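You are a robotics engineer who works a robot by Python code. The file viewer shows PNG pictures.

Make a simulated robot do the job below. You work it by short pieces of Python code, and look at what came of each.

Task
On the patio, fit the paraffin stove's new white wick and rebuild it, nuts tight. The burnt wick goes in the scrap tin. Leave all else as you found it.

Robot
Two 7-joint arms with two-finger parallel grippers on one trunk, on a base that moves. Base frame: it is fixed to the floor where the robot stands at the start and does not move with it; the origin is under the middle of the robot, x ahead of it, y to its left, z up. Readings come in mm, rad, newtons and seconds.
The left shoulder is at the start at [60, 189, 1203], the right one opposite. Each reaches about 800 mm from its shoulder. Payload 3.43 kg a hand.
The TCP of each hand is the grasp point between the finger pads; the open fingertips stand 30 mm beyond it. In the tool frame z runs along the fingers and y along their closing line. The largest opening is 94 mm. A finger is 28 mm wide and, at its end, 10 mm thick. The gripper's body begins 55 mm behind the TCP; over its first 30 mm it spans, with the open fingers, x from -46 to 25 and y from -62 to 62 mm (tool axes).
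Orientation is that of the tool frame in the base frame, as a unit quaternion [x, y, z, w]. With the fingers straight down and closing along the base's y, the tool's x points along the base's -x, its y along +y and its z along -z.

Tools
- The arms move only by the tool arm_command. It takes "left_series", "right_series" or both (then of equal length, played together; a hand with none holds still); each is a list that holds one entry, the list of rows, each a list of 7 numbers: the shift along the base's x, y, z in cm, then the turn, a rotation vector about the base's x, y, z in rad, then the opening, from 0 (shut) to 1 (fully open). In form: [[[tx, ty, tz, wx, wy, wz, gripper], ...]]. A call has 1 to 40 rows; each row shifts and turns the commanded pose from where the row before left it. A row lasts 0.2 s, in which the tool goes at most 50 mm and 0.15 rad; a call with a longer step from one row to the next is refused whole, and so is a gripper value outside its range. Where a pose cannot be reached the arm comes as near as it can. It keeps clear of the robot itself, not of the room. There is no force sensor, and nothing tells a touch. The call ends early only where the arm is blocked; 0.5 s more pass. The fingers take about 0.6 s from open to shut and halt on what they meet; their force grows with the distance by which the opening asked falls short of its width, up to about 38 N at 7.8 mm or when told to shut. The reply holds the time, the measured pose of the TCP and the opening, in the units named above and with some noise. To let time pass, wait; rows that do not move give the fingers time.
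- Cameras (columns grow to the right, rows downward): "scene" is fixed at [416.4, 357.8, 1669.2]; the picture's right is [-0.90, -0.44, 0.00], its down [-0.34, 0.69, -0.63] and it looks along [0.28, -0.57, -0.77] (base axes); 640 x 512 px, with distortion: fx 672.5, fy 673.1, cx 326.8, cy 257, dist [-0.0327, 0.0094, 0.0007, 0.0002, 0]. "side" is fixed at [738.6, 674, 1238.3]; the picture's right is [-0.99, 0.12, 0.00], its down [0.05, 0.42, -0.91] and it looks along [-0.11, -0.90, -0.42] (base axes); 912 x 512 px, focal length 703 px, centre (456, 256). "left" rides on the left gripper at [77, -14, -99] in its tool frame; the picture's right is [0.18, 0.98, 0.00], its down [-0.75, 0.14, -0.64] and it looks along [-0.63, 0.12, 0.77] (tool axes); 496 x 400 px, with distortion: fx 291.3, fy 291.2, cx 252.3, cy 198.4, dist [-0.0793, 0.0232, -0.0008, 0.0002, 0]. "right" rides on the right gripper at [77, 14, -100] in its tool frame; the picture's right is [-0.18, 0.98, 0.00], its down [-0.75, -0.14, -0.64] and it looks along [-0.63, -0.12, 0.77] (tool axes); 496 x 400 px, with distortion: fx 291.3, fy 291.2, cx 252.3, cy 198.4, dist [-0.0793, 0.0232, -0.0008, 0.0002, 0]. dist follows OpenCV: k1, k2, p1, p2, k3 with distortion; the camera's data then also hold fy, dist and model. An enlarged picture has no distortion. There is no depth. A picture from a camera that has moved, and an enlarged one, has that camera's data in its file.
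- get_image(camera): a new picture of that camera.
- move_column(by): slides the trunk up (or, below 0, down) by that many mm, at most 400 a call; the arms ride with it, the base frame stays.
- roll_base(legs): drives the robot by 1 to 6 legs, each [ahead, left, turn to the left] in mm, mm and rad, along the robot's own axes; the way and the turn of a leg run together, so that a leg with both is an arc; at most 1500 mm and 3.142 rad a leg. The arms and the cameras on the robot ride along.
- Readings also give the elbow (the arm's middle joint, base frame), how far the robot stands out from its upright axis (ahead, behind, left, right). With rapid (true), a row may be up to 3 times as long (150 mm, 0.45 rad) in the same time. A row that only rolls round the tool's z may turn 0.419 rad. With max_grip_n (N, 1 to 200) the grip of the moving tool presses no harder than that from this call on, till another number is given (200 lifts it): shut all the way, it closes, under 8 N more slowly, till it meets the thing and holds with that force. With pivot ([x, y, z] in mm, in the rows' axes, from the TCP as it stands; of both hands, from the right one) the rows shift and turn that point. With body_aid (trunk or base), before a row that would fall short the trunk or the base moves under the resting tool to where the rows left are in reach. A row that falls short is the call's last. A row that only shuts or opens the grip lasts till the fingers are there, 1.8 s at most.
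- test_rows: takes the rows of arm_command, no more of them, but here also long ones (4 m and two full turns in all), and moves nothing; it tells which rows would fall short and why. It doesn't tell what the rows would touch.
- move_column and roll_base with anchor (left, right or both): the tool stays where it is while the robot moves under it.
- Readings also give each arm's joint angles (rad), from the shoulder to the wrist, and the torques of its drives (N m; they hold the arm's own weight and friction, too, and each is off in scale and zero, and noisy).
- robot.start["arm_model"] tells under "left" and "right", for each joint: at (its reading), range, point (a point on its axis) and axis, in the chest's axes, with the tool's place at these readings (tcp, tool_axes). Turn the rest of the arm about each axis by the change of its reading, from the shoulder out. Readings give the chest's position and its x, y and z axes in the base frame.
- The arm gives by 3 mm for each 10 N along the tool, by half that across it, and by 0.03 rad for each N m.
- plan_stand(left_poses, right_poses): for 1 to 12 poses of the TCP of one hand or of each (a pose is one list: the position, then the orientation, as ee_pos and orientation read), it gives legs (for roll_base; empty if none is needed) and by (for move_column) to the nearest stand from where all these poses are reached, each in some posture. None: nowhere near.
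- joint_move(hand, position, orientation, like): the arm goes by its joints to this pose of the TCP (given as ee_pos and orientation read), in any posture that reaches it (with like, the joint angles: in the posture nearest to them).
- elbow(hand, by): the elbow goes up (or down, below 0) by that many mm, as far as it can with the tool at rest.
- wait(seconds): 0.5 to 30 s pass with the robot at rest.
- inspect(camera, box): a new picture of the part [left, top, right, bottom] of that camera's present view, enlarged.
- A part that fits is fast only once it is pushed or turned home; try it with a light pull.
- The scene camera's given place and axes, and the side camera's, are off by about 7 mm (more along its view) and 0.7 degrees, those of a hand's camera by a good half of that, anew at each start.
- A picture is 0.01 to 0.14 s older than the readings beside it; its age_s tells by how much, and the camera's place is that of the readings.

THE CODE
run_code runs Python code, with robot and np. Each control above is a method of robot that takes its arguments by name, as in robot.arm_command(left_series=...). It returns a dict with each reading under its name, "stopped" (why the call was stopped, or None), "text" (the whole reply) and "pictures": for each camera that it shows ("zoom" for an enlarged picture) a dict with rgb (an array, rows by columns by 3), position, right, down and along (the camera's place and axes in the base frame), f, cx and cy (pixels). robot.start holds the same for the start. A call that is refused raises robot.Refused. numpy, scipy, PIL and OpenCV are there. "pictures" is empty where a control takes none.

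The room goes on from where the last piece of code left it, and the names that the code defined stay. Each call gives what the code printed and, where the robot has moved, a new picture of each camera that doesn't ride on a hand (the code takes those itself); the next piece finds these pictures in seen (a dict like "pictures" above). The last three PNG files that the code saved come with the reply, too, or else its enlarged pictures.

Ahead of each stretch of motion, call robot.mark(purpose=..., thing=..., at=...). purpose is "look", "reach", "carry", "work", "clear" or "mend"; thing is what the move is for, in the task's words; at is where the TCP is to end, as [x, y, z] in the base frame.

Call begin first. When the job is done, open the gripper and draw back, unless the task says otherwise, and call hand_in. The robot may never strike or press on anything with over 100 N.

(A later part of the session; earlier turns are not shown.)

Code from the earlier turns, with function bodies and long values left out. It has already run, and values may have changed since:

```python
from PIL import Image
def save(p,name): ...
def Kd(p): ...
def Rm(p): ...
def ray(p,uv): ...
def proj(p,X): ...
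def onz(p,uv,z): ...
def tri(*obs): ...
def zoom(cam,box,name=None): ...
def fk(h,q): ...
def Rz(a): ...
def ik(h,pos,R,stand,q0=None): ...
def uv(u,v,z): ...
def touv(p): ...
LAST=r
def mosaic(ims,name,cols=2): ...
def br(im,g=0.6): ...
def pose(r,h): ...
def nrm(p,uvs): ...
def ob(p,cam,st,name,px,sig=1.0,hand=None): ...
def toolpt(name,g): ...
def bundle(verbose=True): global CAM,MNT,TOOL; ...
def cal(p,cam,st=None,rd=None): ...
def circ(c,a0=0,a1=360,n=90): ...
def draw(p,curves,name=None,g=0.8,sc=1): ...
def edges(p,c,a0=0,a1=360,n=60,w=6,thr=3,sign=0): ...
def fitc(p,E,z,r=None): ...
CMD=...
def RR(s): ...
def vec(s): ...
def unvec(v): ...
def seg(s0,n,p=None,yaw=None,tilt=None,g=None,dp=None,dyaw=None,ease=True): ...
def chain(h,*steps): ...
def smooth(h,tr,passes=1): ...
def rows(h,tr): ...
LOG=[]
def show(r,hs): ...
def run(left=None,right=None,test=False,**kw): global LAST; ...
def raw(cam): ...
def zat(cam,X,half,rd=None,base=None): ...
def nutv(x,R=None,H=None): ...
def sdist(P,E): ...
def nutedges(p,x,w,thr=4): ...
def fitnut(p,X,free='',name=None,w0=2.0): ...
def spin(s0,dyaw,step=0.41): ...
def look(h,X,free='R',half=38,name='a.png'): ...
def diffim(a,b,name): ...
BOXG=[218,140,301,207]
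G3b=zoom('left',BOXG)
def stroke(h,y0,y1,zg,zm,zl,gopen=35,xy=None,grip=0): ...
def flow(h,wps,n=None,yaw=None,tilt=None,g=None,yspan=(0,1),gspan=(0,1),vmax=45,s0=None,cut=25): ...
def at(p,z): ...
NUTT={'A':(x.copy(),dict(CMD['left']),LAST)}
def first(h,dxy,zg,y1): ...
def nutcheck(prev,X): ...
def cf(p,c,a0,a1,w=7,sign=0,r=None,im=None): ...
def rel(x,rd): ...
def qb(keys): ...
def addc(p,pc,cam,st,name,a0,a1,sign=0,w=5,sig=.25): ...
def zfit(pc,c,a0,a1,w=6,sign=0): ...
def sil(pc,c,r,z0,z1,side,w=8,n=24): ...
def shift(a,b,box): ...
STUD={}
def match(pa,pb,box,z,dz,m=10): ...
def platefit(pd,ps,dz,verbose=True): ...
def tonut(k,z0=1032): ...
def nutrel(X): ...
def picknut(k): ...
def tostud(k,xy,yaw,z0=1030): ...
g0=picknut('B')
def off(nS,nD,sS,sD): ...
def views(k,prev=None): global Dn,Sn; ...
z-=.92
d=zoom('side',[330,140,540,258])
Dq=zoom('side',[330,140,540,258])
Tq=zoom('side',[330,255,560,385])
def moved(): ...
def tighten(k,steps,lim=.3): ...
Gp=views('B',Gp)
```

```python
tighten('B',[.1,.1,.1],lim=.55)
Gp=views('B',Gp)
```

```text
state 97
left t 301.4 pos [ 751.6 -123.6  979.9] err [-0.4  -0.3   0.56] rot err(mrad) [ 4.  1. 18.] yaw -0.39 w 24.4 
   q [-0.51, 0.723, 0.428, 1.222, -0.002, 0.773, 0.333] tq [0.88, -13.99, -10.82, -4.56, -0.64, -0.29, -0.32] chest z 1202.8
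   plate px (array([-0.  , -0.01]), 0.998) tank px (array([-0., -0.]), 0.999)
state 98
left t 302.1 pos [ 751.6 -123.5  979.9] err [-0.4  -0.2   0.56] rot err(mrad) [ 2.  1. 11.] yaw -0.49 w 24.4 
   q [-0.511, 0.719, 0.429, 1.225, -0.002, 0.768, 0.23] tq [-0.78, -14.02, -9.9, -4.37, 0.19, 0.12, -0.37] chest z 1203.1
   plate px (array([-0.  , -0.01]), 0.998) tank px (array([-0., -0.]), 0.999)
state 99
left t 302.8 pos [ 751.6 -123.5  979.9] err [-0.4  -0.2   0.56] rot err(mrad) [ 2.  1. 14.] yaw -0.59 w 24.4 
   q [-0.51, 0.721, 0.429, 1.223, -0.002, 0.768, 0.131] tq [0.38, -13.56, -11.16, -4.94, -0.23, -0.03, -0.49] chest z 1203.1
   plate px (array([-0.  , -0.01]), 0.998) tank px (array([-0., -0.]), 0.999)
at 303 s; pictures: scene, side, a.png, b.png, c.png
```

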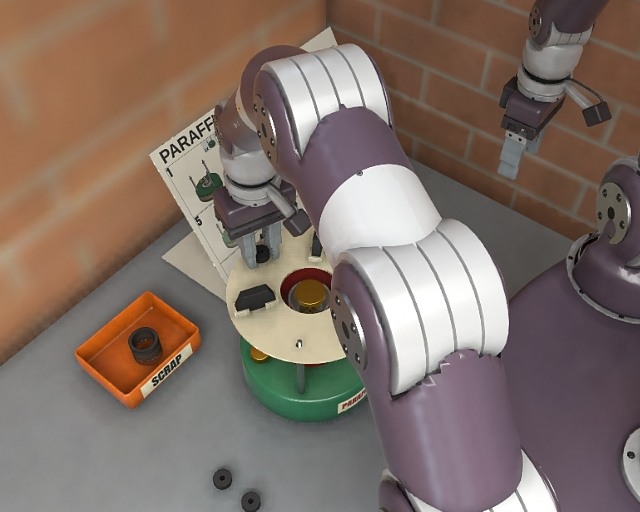

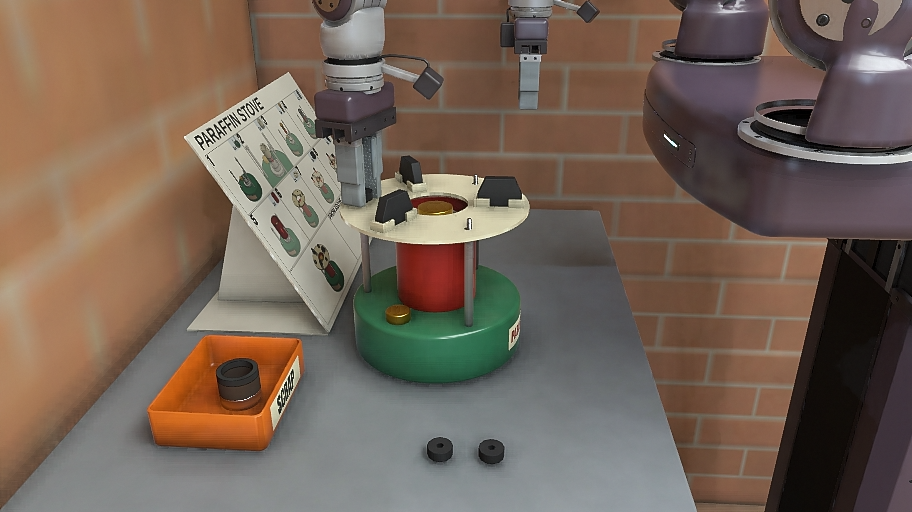

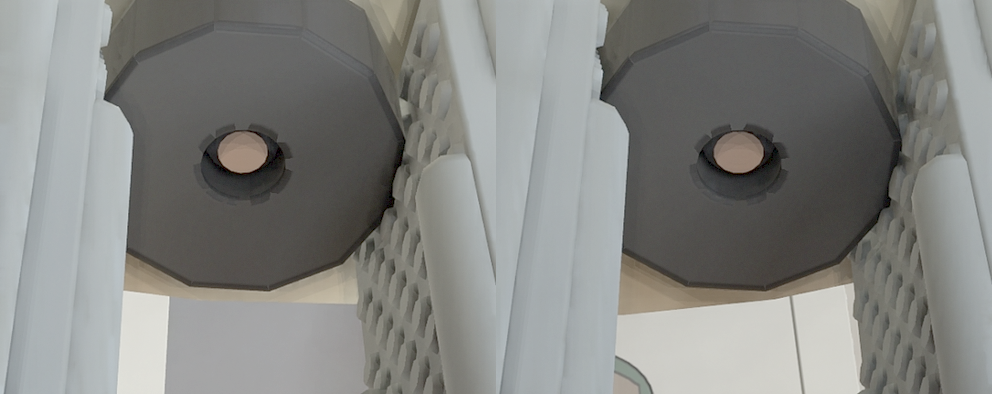

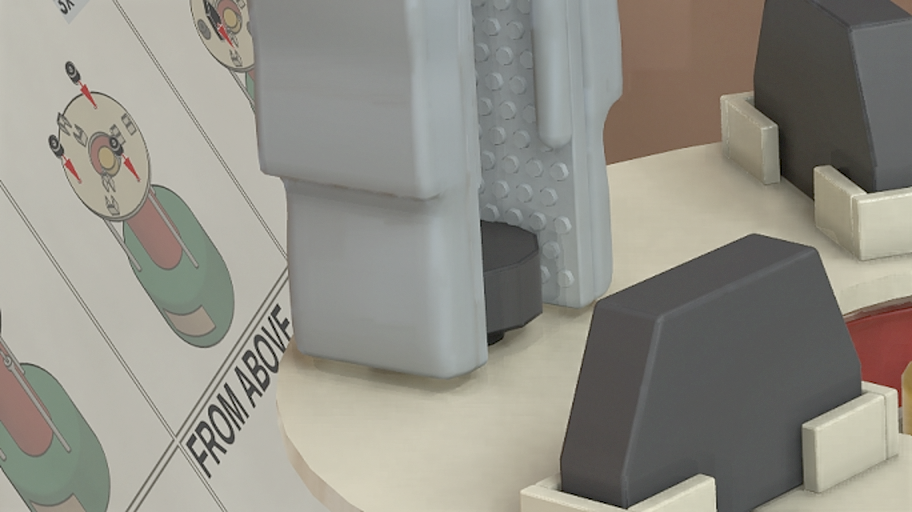

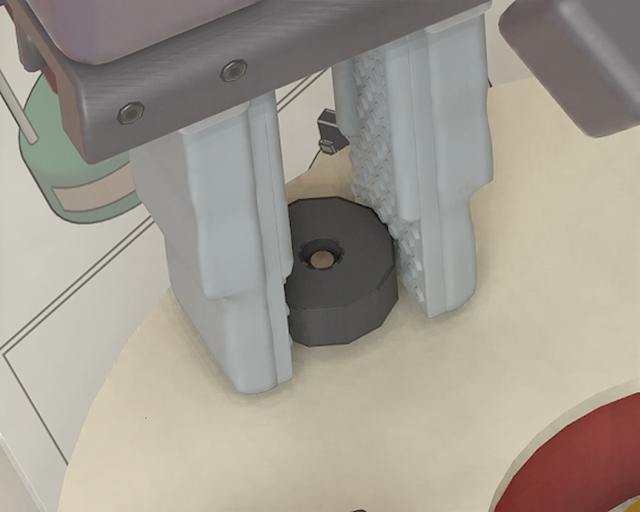

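```python
def tighten(k,steps,lim=.3):
    for s in steps:
        r=run(left=chain('left',dict(n=max(2,int(np.ceil(abs(s)/.1))),dyaw=-s,ease=False)));m=moved()
        if abs(r['left_joint torques'][6])>lim or m>1.5 or r['stopped']: break
tighten('B',[.15,.15],lim=.7)
Gp=views('B',Gp)
```

```text
state 100
left t 303.5 pos [ 751.6 -123.6  979.9] err [-0.4  -0.3   0.56] rot err(mrad) [ 3.  3. 14.] yaw -0.74 w 24.9 
   q [-0.51, 0.723, 0.428, 1.223, 0.0, 0.771, -0.021] tq [0.49, -13.45, -11.45, -4.49, -0.49, -0.08, -0.45] chest z 1203.1
   plate px (array([-0.  , -0.01]), 0.998) tank px (array([-0., -0.]), 0.999)
state 101
left t 304.1 pos [ 751.6 -123.6  979.9] err [-0.4  -0.3   0.56] rot err(mrad) [ 4.  5. 15.] yaw -0.89 w 24.7 
   q [-0.51, 0.723, 0.428, 1.222, 0.0, 0.773, -0.171] tq [0.55, -13.64, -11.48, -4.71, -0.41, -0.12, -0.38] chest z 1203.1
   plate px (array([-0.  , -0.01]), 0.998) tank px (array([-0.01, -0.  ]), 0.999)
at 304 s; pictures: scene, side, a.png, b.png, c.png
```

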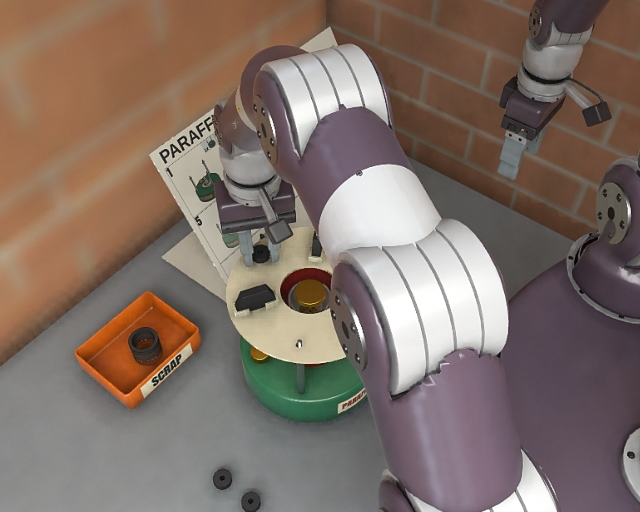

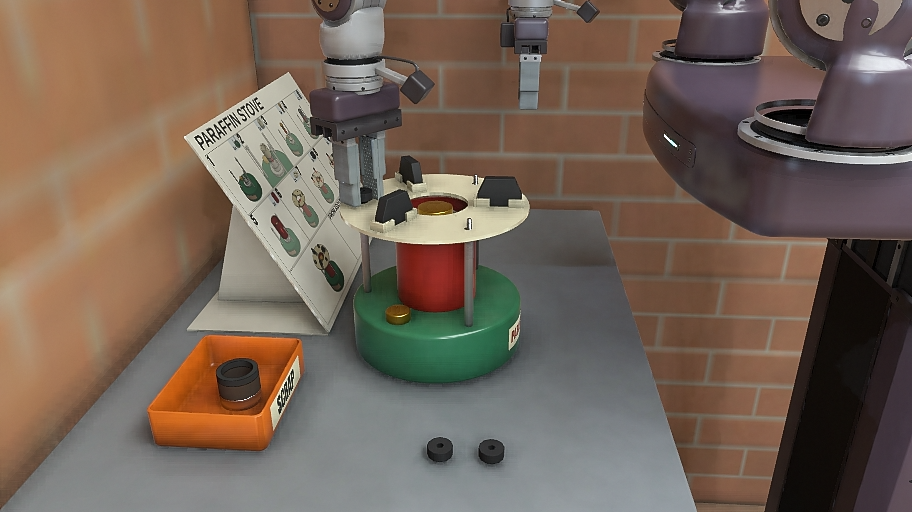

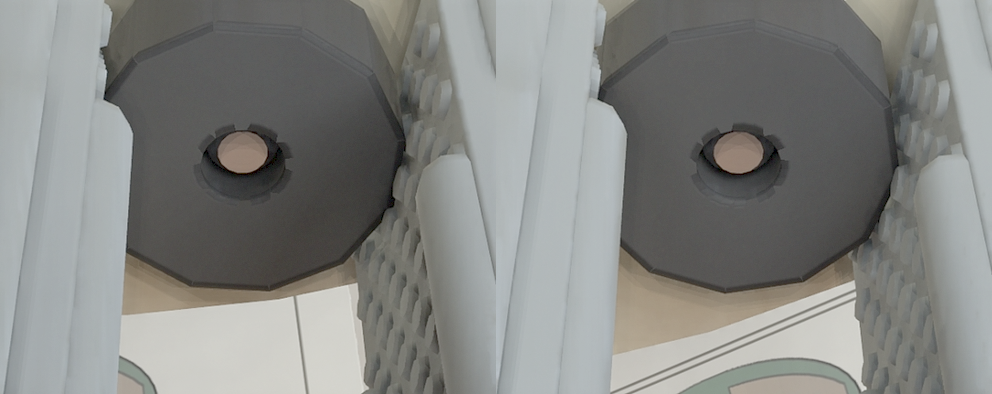

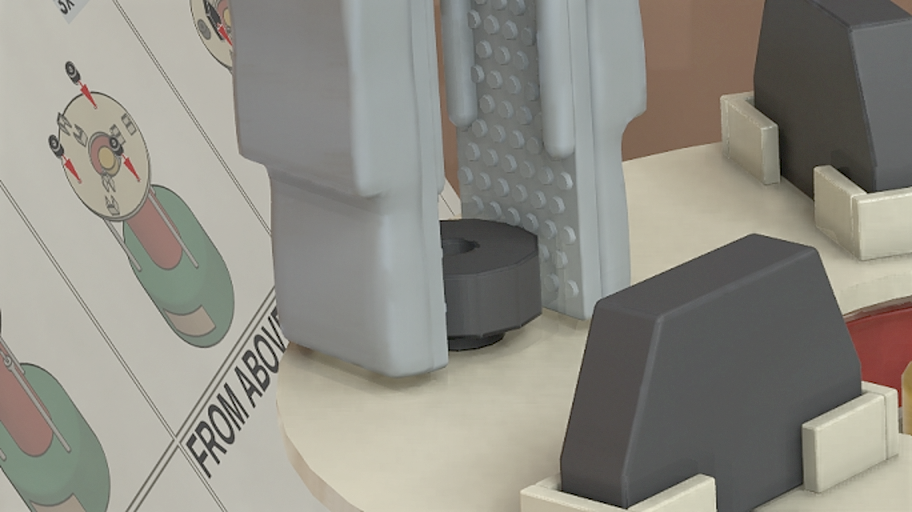

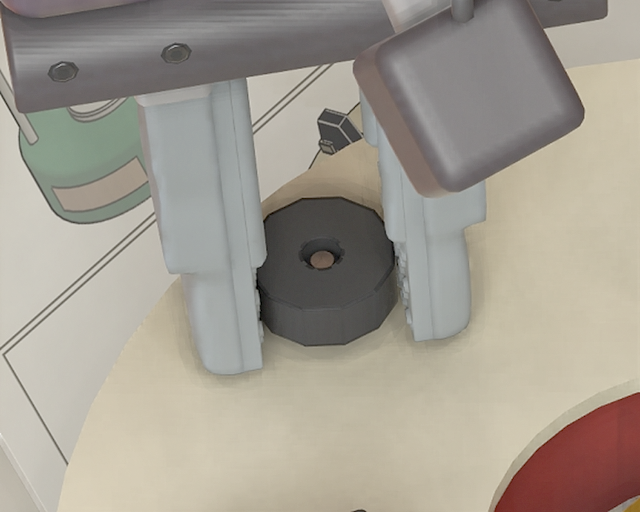

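```python
robot.mark(purpose='reach',thing='second nut',at=[684.5,116.5,793])
t1=seg(CMD['left'],1,g=38)
t1+=seg(t1[-1],1,dp=[0,0,14])
x,c,rr=NUTT['C'];p0=CMD['left']['p'];tp=c['p']+[-.3,0,0]
tr=t1+flow('left',[at(p0,1032),at(tp,1032),at(tp,813)],yaw=.174,tilt=[0,0,0],g=42,gspan=(.25,.6),yspan=(0.1,.85),cut=[16,70],vmax=44,s0=t1[-1])
for t in tr: print(np.round(t['p'],1),round(t['yaw'],2),round(t['g'],1))
run(left=tr,test=True)
```

```text
[ 752.  -123.3  979.3] -0.89 38.0
[ 752.  -123.3  993.3] -0.89 38.0
[ 752.  -123.3 1003.1] -0.89 38.0
[ 750.9 -119.4 1028. ] -0.83 38.0
[ 739.7  -79.7 1032. ] -0.73 38.0
[ 728.3  -39.  1032. ] -0.63 38.4
[ 716.8    1.6 1032. ] -0.53 39.2
[ 705.4   42.3 1032. ] -0.42 40.0
[ 694.1   82.2 1026.1] -0.32 40.9
[686.2 110.4 997.3] -0.22 41.7
[684.5 116.5 955.9] -0.12 42.0
[684.5 116.5 913.7] -0.02 42.0
[684.5 116.5 871.5] 0.08 42.0
[684.5 116.5 839. ] 0.17 42.0
[684.5 116.5 819.5] 0.17 42.0
[684.5 116.5 813. ] 0.17 42.0
every row is in reach
at 304 s; pictures: scene, side
```

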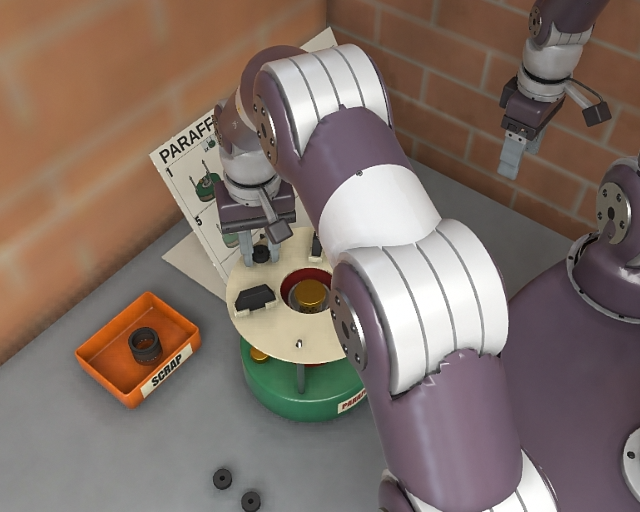

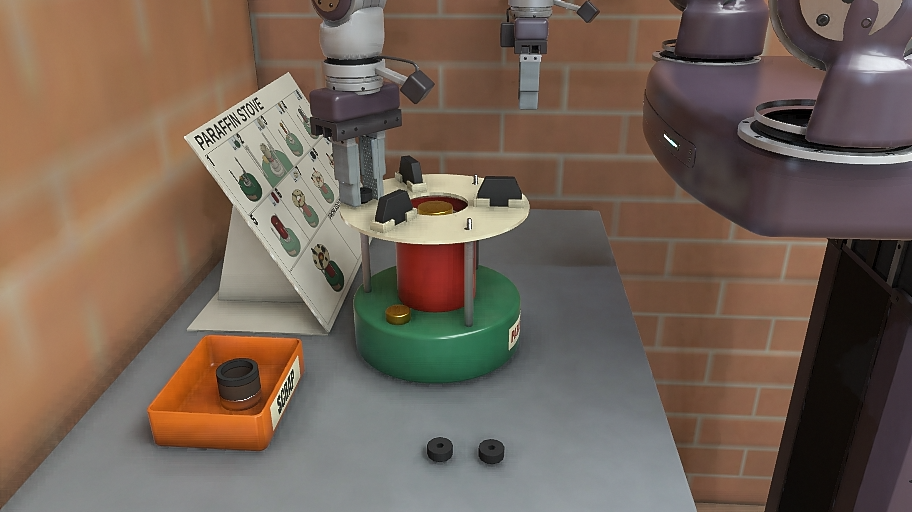

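```python
r=run(left=tr)
assert not r['stopped']
gC0=picknut('C')
Image.fromarray(br(gC0['rgb'],.5)).save('a.png')
trC=tostud('C',np.array([606.9,-172.9,0]),1.92,z0=1034)
for t in trC: print(np.round(t['p'],1),round(t['yaw'],2),round(t['g'],1))
run(left=trC,test=True)
```

```text
state 102
left t 308.2 pos [683.4 117.4 814.1] err [-1.11  0.94  1.1 ] rot err(mrad) [2. 0. 6.] yaw 0.174 w 41.7 
   q [-0.033, 0.658, 0.941, 1.494, -0.014, 0.051, 0.422] tq [0.51, -9.89, -7.8, -1.22, -0.07, -0.2, -0.12] chest z 1200.6
nut rel [-1.87 -0.28 40.35] {'R': np.float64(13.33), 'H': np.float64(10.0), 'res': 0.011, 'n': 183, 'deg': np.float64(23.9)}
state 103
left t 309.7 pos [686.7 116.8 790.6] err [ 0.3   0.29 -1.45] rot err(mrad) [3. 6. 4.] yaw 0.174 w 24.6 
   q [-0.031, 0.705, 1.005, 1.37, -0.016, 0.066, 0.422] tq [0.38, -10.52, -7.77, -1.57, -0.24, -0.21, -0.07] chest z 1200.5
[686.4 116.5 808. ] 0.17 0.0
[686.4 116.5 816. ] 0.17 0.0
[686.4 116.5 837.3] 0.17 0.0
[686.4 116.5 871.8] 0.17 0.0
[686.4 116.5 906.4] 0.17 0.0
[686.4 116.5 940.9] 0.17 0.0
[686.4 116.5 975.5] 0.26 0.0
[ 684.8  110.8 1009.2] 0.4 0.0
[ 678.4   87.4 1032.4] 0.53 0.0
[ 669.4   54.6 1037.1] 0.67 0.0
[ 660.2   21.3 1036.7] 0.81 0.0
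[ 651.1  -12.  1036.2] 0.95 0.0
[ 641.9  -45.3 1035.8] 1.09 0.0
[ 632.8  -78.6 1035.3] 1.23 0.0
[ 623.6 -112.  1034.8] 1.37 0.0
[ 614.5 -145.3 1034.4] 1.5 0.0
[ 607.7 -170.  1030.5] 1.64 0.0
[ 606.9 -172.9 1015.3] 1.78 0.0
[ 606.9 -172.9 1010. ] 1.92 0.0
every row is in reach
at 310 s; pictures: scene, side, a.png
```

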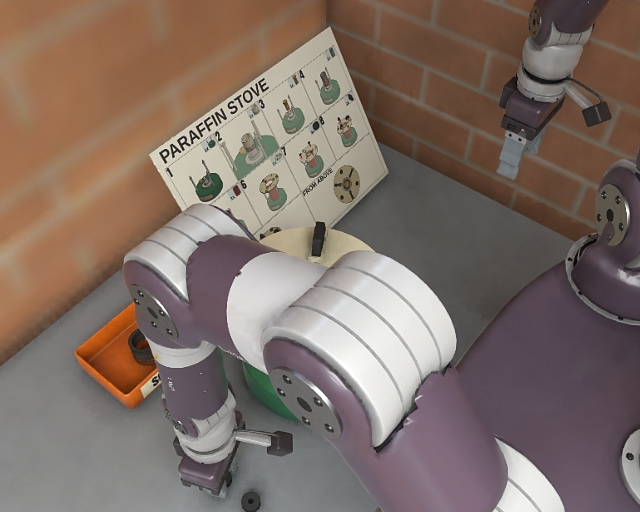

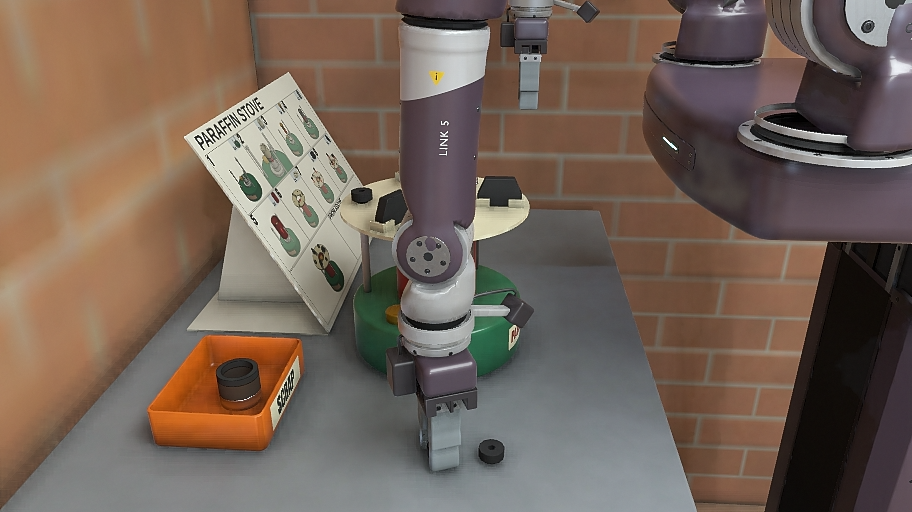

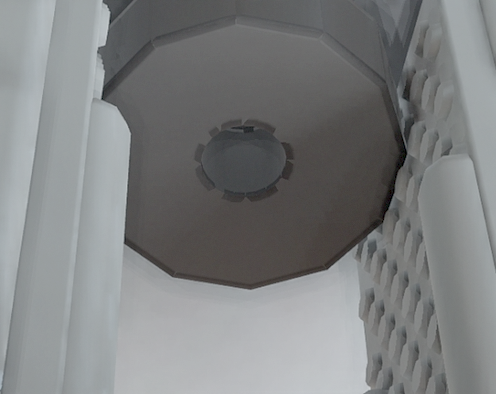

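```python
mosaic([br(q['rgb'],.5) for q in [g0,gC0]],'a.png')
for st,c,r in LOG[-16:]:
    print(st,np.round(c['left']['p'],1),round(c['left']['yaw'],2),r['left_ee_pos'],r['left_gripper_width'],r['left_joint torques'][6])
```

```text
88 [ 752.  -123.3  981.2] -3.6 [751.5, -122.8, 983.0] 24.8 -0.12
89 [ 752.  -123.3  981.5] -3.6 [752.9, -123.5, 981.6] 23.5 -0.05
90 [ 752.  -123.3  980.6] -3.6 [752.9, -122.2, 982.1] 23.1 -0.04
91 [ 752.  -123.3  979.7] -3.6 [751.2, -122.6, 980.3] 24.8 -0.05
92 [ 752.  -123.3  979.3] 0.76 [751.7, -123.3, 980.1] 24.4 -0.04
93 [ 752.  -123.3  979.3] 0.31 [751.7, -123.4, 980.0] 24.4 -0.14
94 [ 752.  -123.3  979.3] 0.11 [751.7, -123.4, 980.0] 24.4 -0.14
95 [ 752.  -123.3  979.3] -0.09 [751.7, -123.5, 980.0] 24.4 -0.17
96 [ 752.  -123.3  979.3] -0.29 [751.7, -123.5, 979.9] 24.4 -0.32
97 [ 752.  -123.3  979.3] -0.39 [751.6, -123.6, 979.9] 24.4 -0.32
98 [ 752.  -123.3  979.3] -0.49 [751.6, -123.5, 979.9] 24.4 -0.37
99 [ 752.  -123.3  979.3] -0.59 [751.6, -123.5, 979.9] 24.4 -0.49
100 [ 752.  -123.3  979.3] -0.74 [751.6, -123.6, 979.9] 24.9 -0.45
101 [ 752.  -123.3  979.3] -0.89 [751.6, -123.6, 979.9] 24.7 -0.38
102 [684.5 116.5 813. ] 0.17 [683.4, 117.4, 814.1] 41.7 -0.12
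103 [686.4 116.5 792. ] 0.17 [686.7, 116.8, 790.6] 24.6 -0.07
at 310 s; pictures: a.png
```

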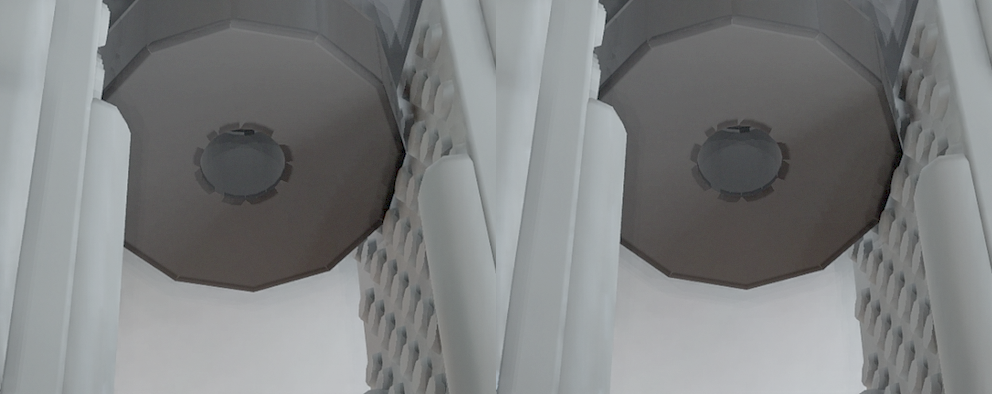

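```python
robot.mark(purpose='carry',thing='second nut',at=[606.9,-172.9,983])
r=run(left=trC)
Dn=zat('side',at(STUD['C'],975),32);Sn=zat('scene',at(STUD['C'],975),32);g=zoom('left',BOXG);Hc=raw('left')
Image.fromarray(br(Dn['rgb'])).save('a.png');Image.fromarray(br(Sn['rgb'])).save('b.png')
Image.fromarray(br(zat('left',STUD['C'],40)['rgb'],.7)).save('c.png')
```

```text
state 104
left t 314.0 pos [ 605.  -172.3 1011.7] err [-1.9  0.6  1.7] rot err(mrad) [ 3. -2.  6.] yaw 1.92 w 24.6 
   q [-0.834, 0.415, 0.606, 1.415, -0.005, 0.709, 2.96] tq [-0.14, -11.81, -10.95, -4.54, -0.23, -0.24, -0.16] chest z 1199.3
at 314 s; pictures: scene, side, a.png, b.png, c.png
```

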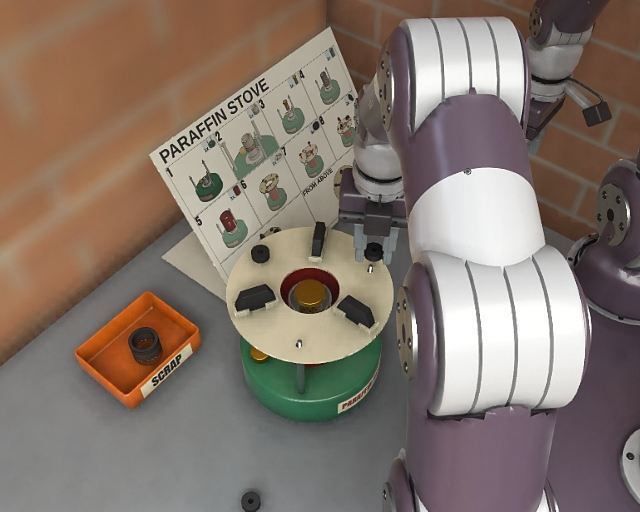

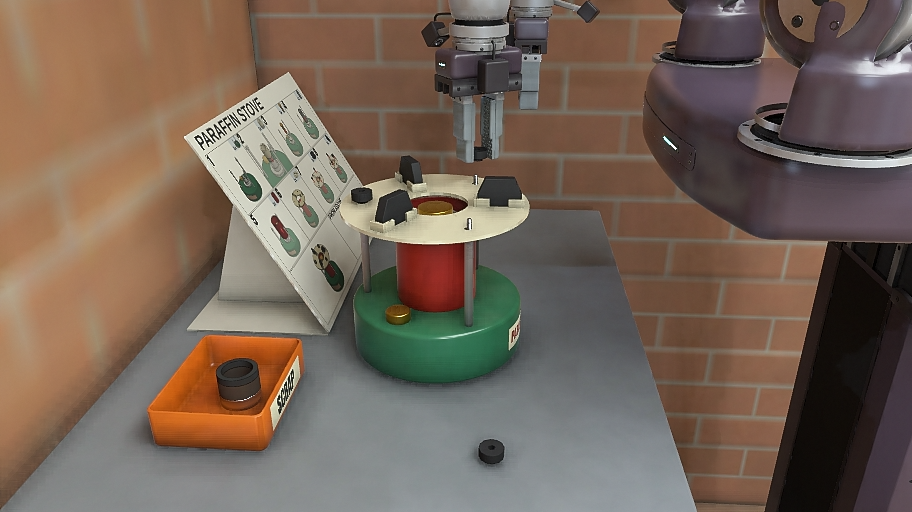

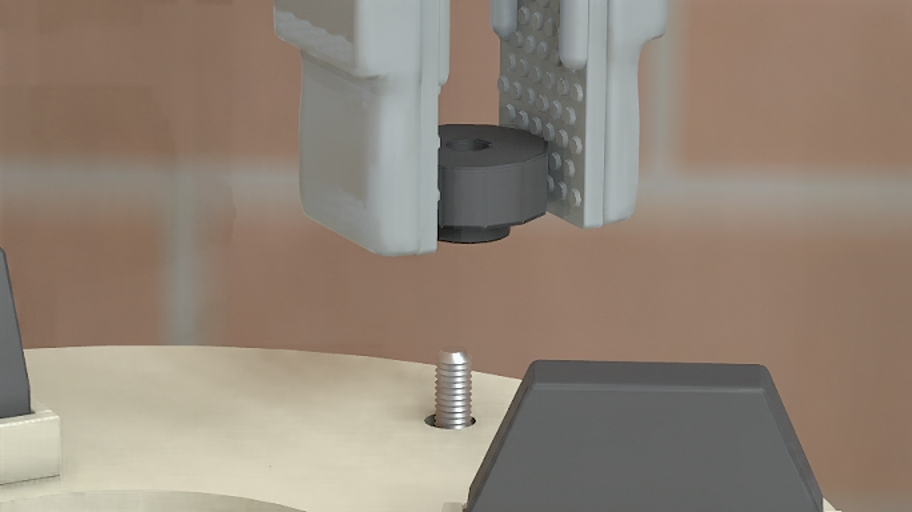

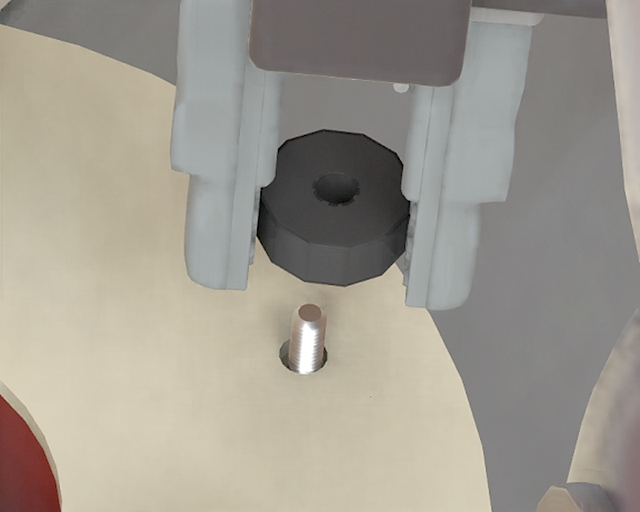

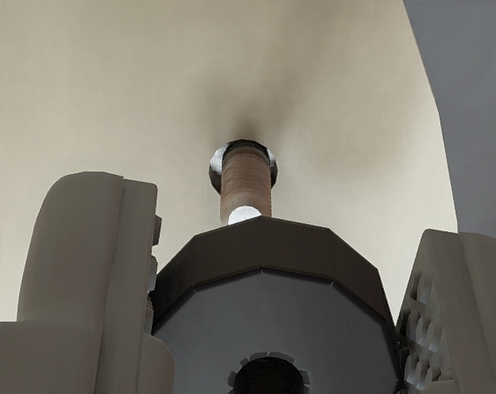

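```python
n,s=off((336.5,188),(466.5,144.5),(310,312),(453.3,351))
print(LAST['left_ee_pos'],CMD['left']['p'])
```

```text
nut [ 605.74 -173.87  992.72] [0.1, 0.1] stud [ 607.81 -173.25  959.29] [0.1, 0.1] stud-nut [  2.07   0.62 -33.43]
[605.0, -172.3, 1011.7] [ 606.9 -172.9 1010. ]
at 314 s; pictures: none, as the robot has not moved
```

```python
r=run(left=chain('left',dict(n=3,dp=[1.3,.7,-16.5])))
Dn=zat('side',at(STUD['C'],970),32);Sn=zat('scene',at(STUD['C'],970),32)
Image.fromarray(br(Dn['rgb'])).save('a.png');Image.fromarray(br(Sn['rgb'])).save('b.png')
```

```text
state 105
left t 315.0 pos [ 607.4 -173.2  994.7] err [-0.8 -1.   1.2] rot err(mrad) [ 6. -2.  2.] yaw 1.92 w 24.6 
   q [-0.831, 0.449, 0.62, 1.403, -0.007, 0.674, 2.955] tq [0.4, -11.79, -10.79, -4.25, -0.11, -0.27, -0.11] chest z 1199.2
at 315 s; pictures: scene, side, a.png, b.png
```

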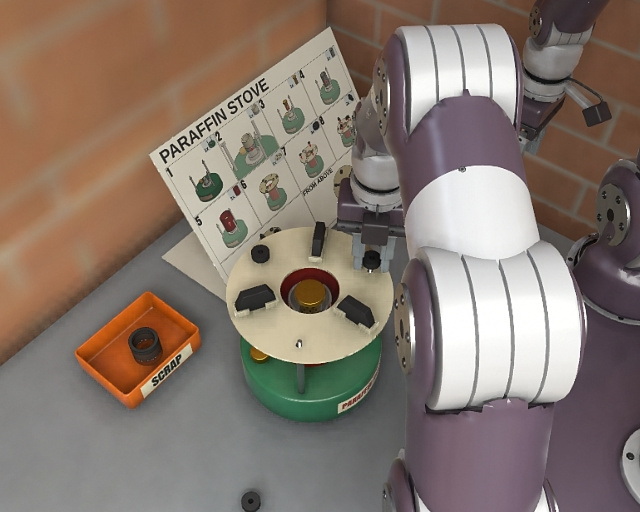

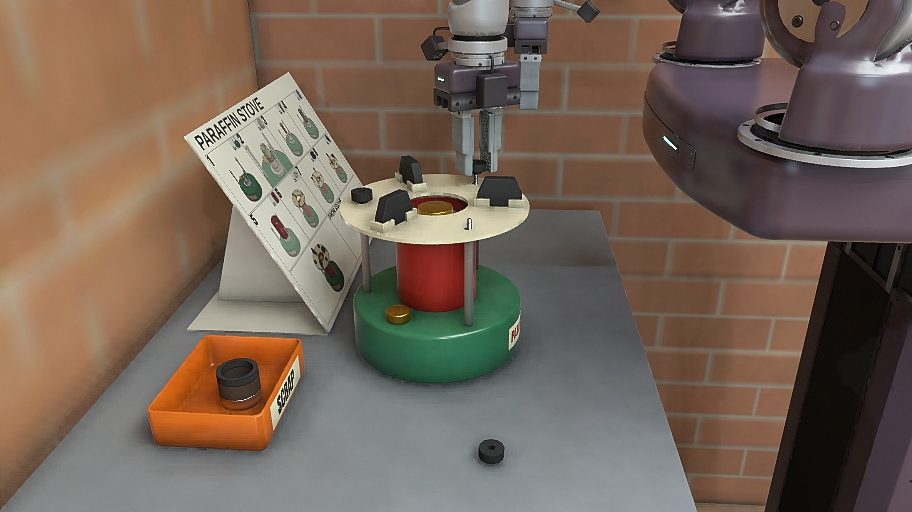

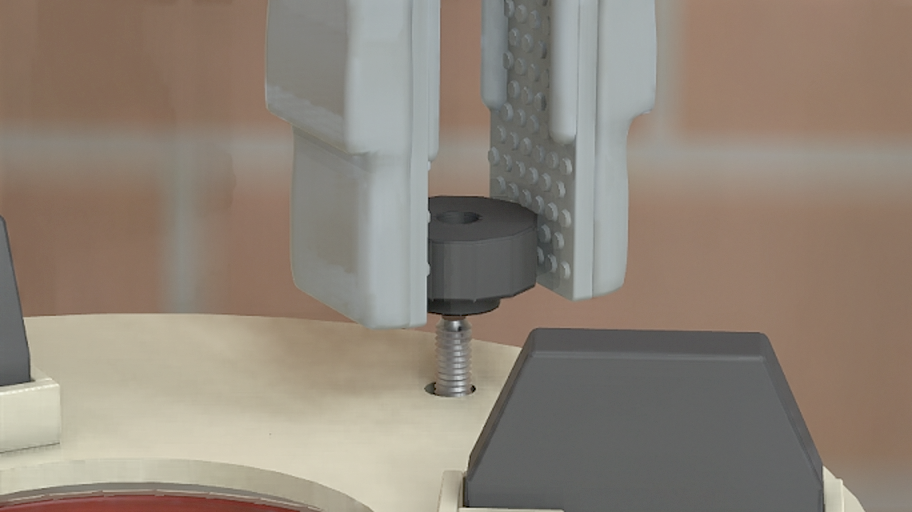

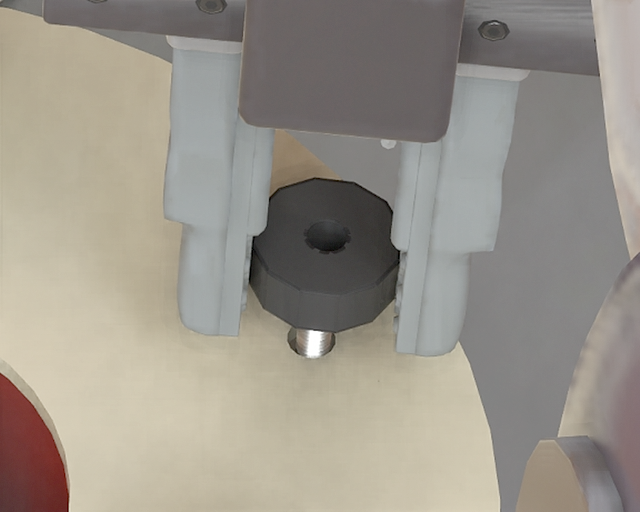

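```python
ps=cal(Sn,'scene');pd=cal(Dn,'side');n2,e=tri((ps,(327.5,235.5)),(pd,(457,217)));print(n2,e,s-n2)
```

```text
[ 607.27 -173.14  976.05] [0.0, 0.0] [  0.55  -0.1  -16.77]
at 315 s; pictures: none, as the robot has not moved
```

```python
r=run(left=chain('left',dict(n=5,dp=[.3,0,-10.6])))
GC=views('C',gC0)
```

```text
state 106
left t 316.1 pos [ 607.9 -172.6  984.2] err [-0.6 -0.4  1.3] rot err(mrad) [ 7. -0.  2.] yaw 1.92 w 24.6 
   q [-0.827, 0.469, 0.628, 1.395, -0.003, 0.653, 2.95] tq [-0.01, -10.44, -9.96, -4.48, -0.11, -0.57, -0.09] chest z 1199.3
at 316 s; pictures: scene, side, a.png, b.png, c.png
```

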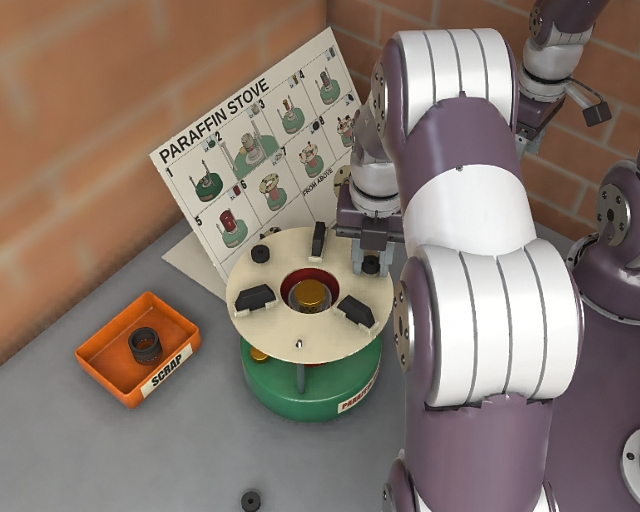

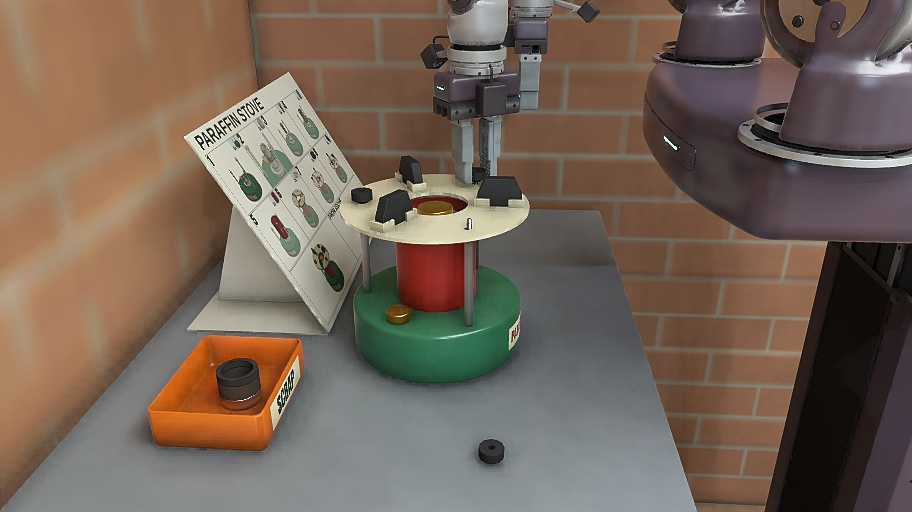

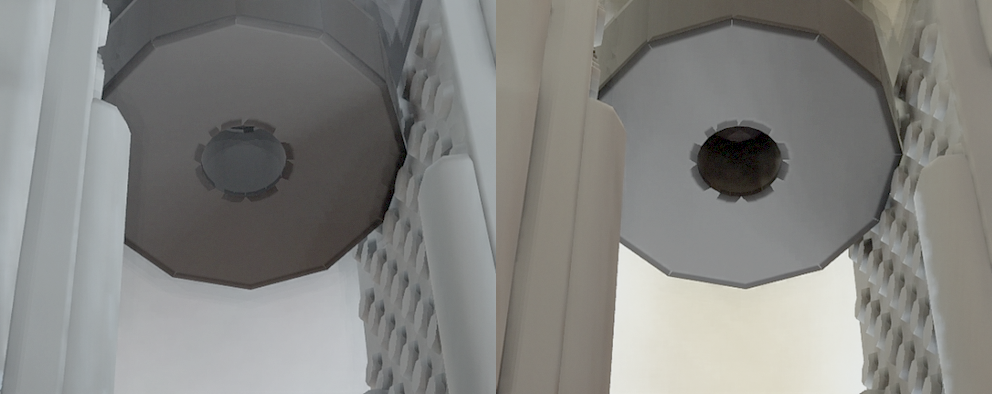

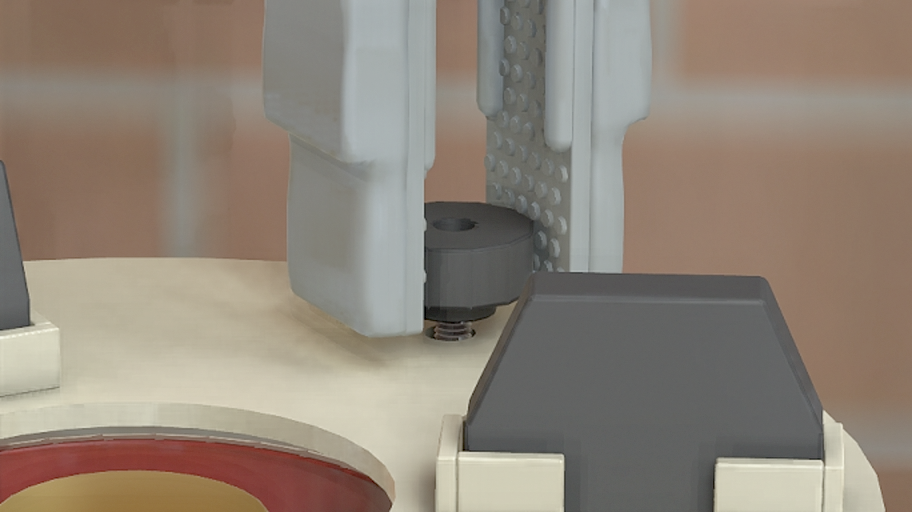

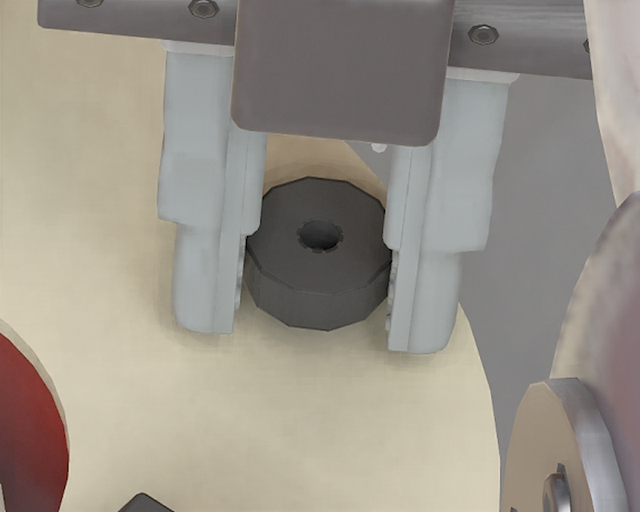

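```python
robot.mark(purpose='work',thing='second nut',at=[608,-172.5,979.3])
y0,y1=1.92,-3.84
tr=seg(CMD['left'],2,dp=[-.5,-.2,-1.4],dyaw=-.25,ease=False);tr+=spin(tr[-1],(y1+.1)-tr[-1]['yaw'],.415);tr+=seg(tr[-1],1,yaw=y1,dp=[0,0,-.4])
r=run(left=tr)
GC2=views('C',GC)
```

```text
state 107
left t 319.9 pos [ 607.8 -172.4  982.5] err [-0.2  0.   1.4] rot err(mrad) [3. 1. 2.] yaw -3.84 w 24.6 
   q [-0.827, 0.48, 0.607, 1.414, -0.002, 0.642, -2.813] tq [0.49, -11.01, -9.9, -3.54, -0.07, -0.14, -0.18] chest z 1199.3
at 320 s; pictures: scene, side, a.png, b.png, c.png
```

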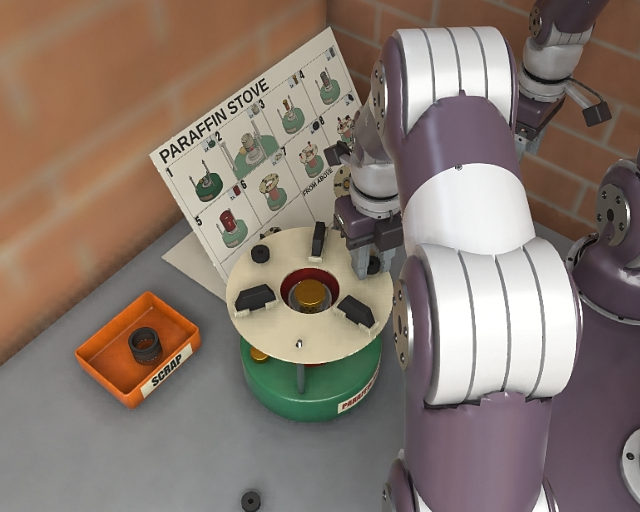

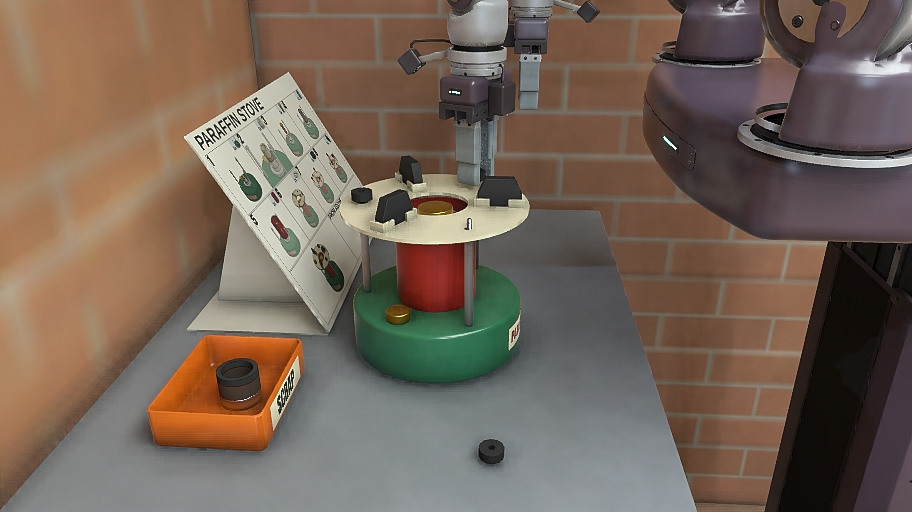

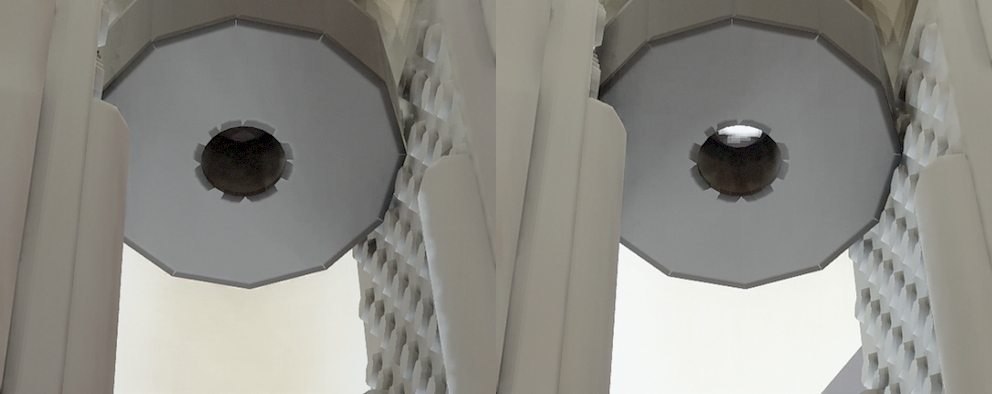

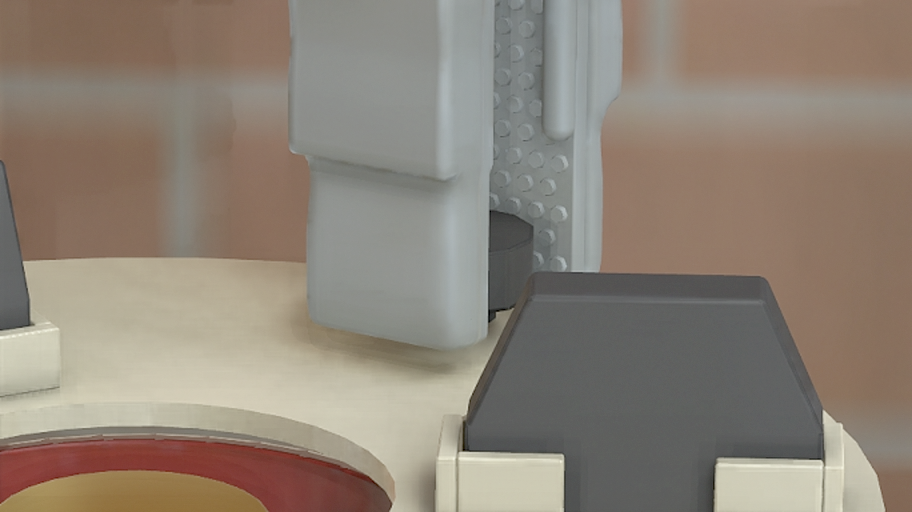

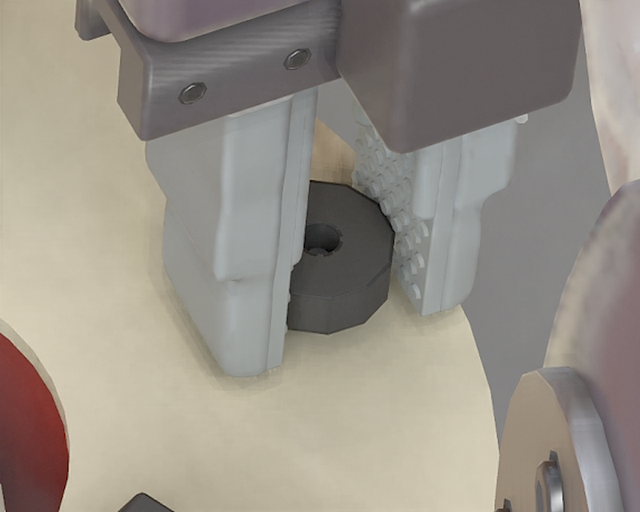

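```python
z=982.4
for i in range(3):
    r=run(left=stroke('left',y0,y1,z,z-.6,z-1.1)); z-=.92
    if r['stopped'] or abs(r['left_joint torques'][6])>.3: break
GC3=views('C',GC2)
mosaic([br(q['rgb'],.5) for q in [G3b,GC3,Gp]],'a.png')
```

```text
state 108
left t 327.7 pos [ 608.7 -172.8  982.6] err [ 0.7 -0.4  1.3] rot err(mrad) [-1.  3.  9.] yaw -3.84 w 23.0 
   q [-0.826, 0.476, 0.613, 1.41, 0.002, 0.642, -2.812] tq [0.12, -12.65, -10.11, -4.04, 0.08, -0.24, -0.09] chest z 1198.8
state 109
left t 335.5 pos [ 608.3 -172.5  982.1] err [ 0.3  -0.1   1.72] rot err(mrad) [1. 4. 4.] yaw -3.84 w 24.5 
   q [-0.826, 0.496, 0.576, 1.435, 0.005, 0.637, -2.819] tq [0.29, -10.82, -9.33, -2.91, -0.08, -0.14, -0.03] chest z 1198.8
state 110
left t 343.3 pos [ 608. -173.  981.] err [ 0.   -0.6   1.54] rot err(mrad) [ 3.  1. 11.] yaw -3.84 w 24.4 
   q [-0.827, 0.508, 0.557, 1.45, 0.0, 0.627, -2.806] tq [0.5, -12.28, -10.39, -4.26, -0.05, -0.12, -0.13] chest z 1198.8
at 343 s; pictures: scene, side, b.png, c.png, a.png
```

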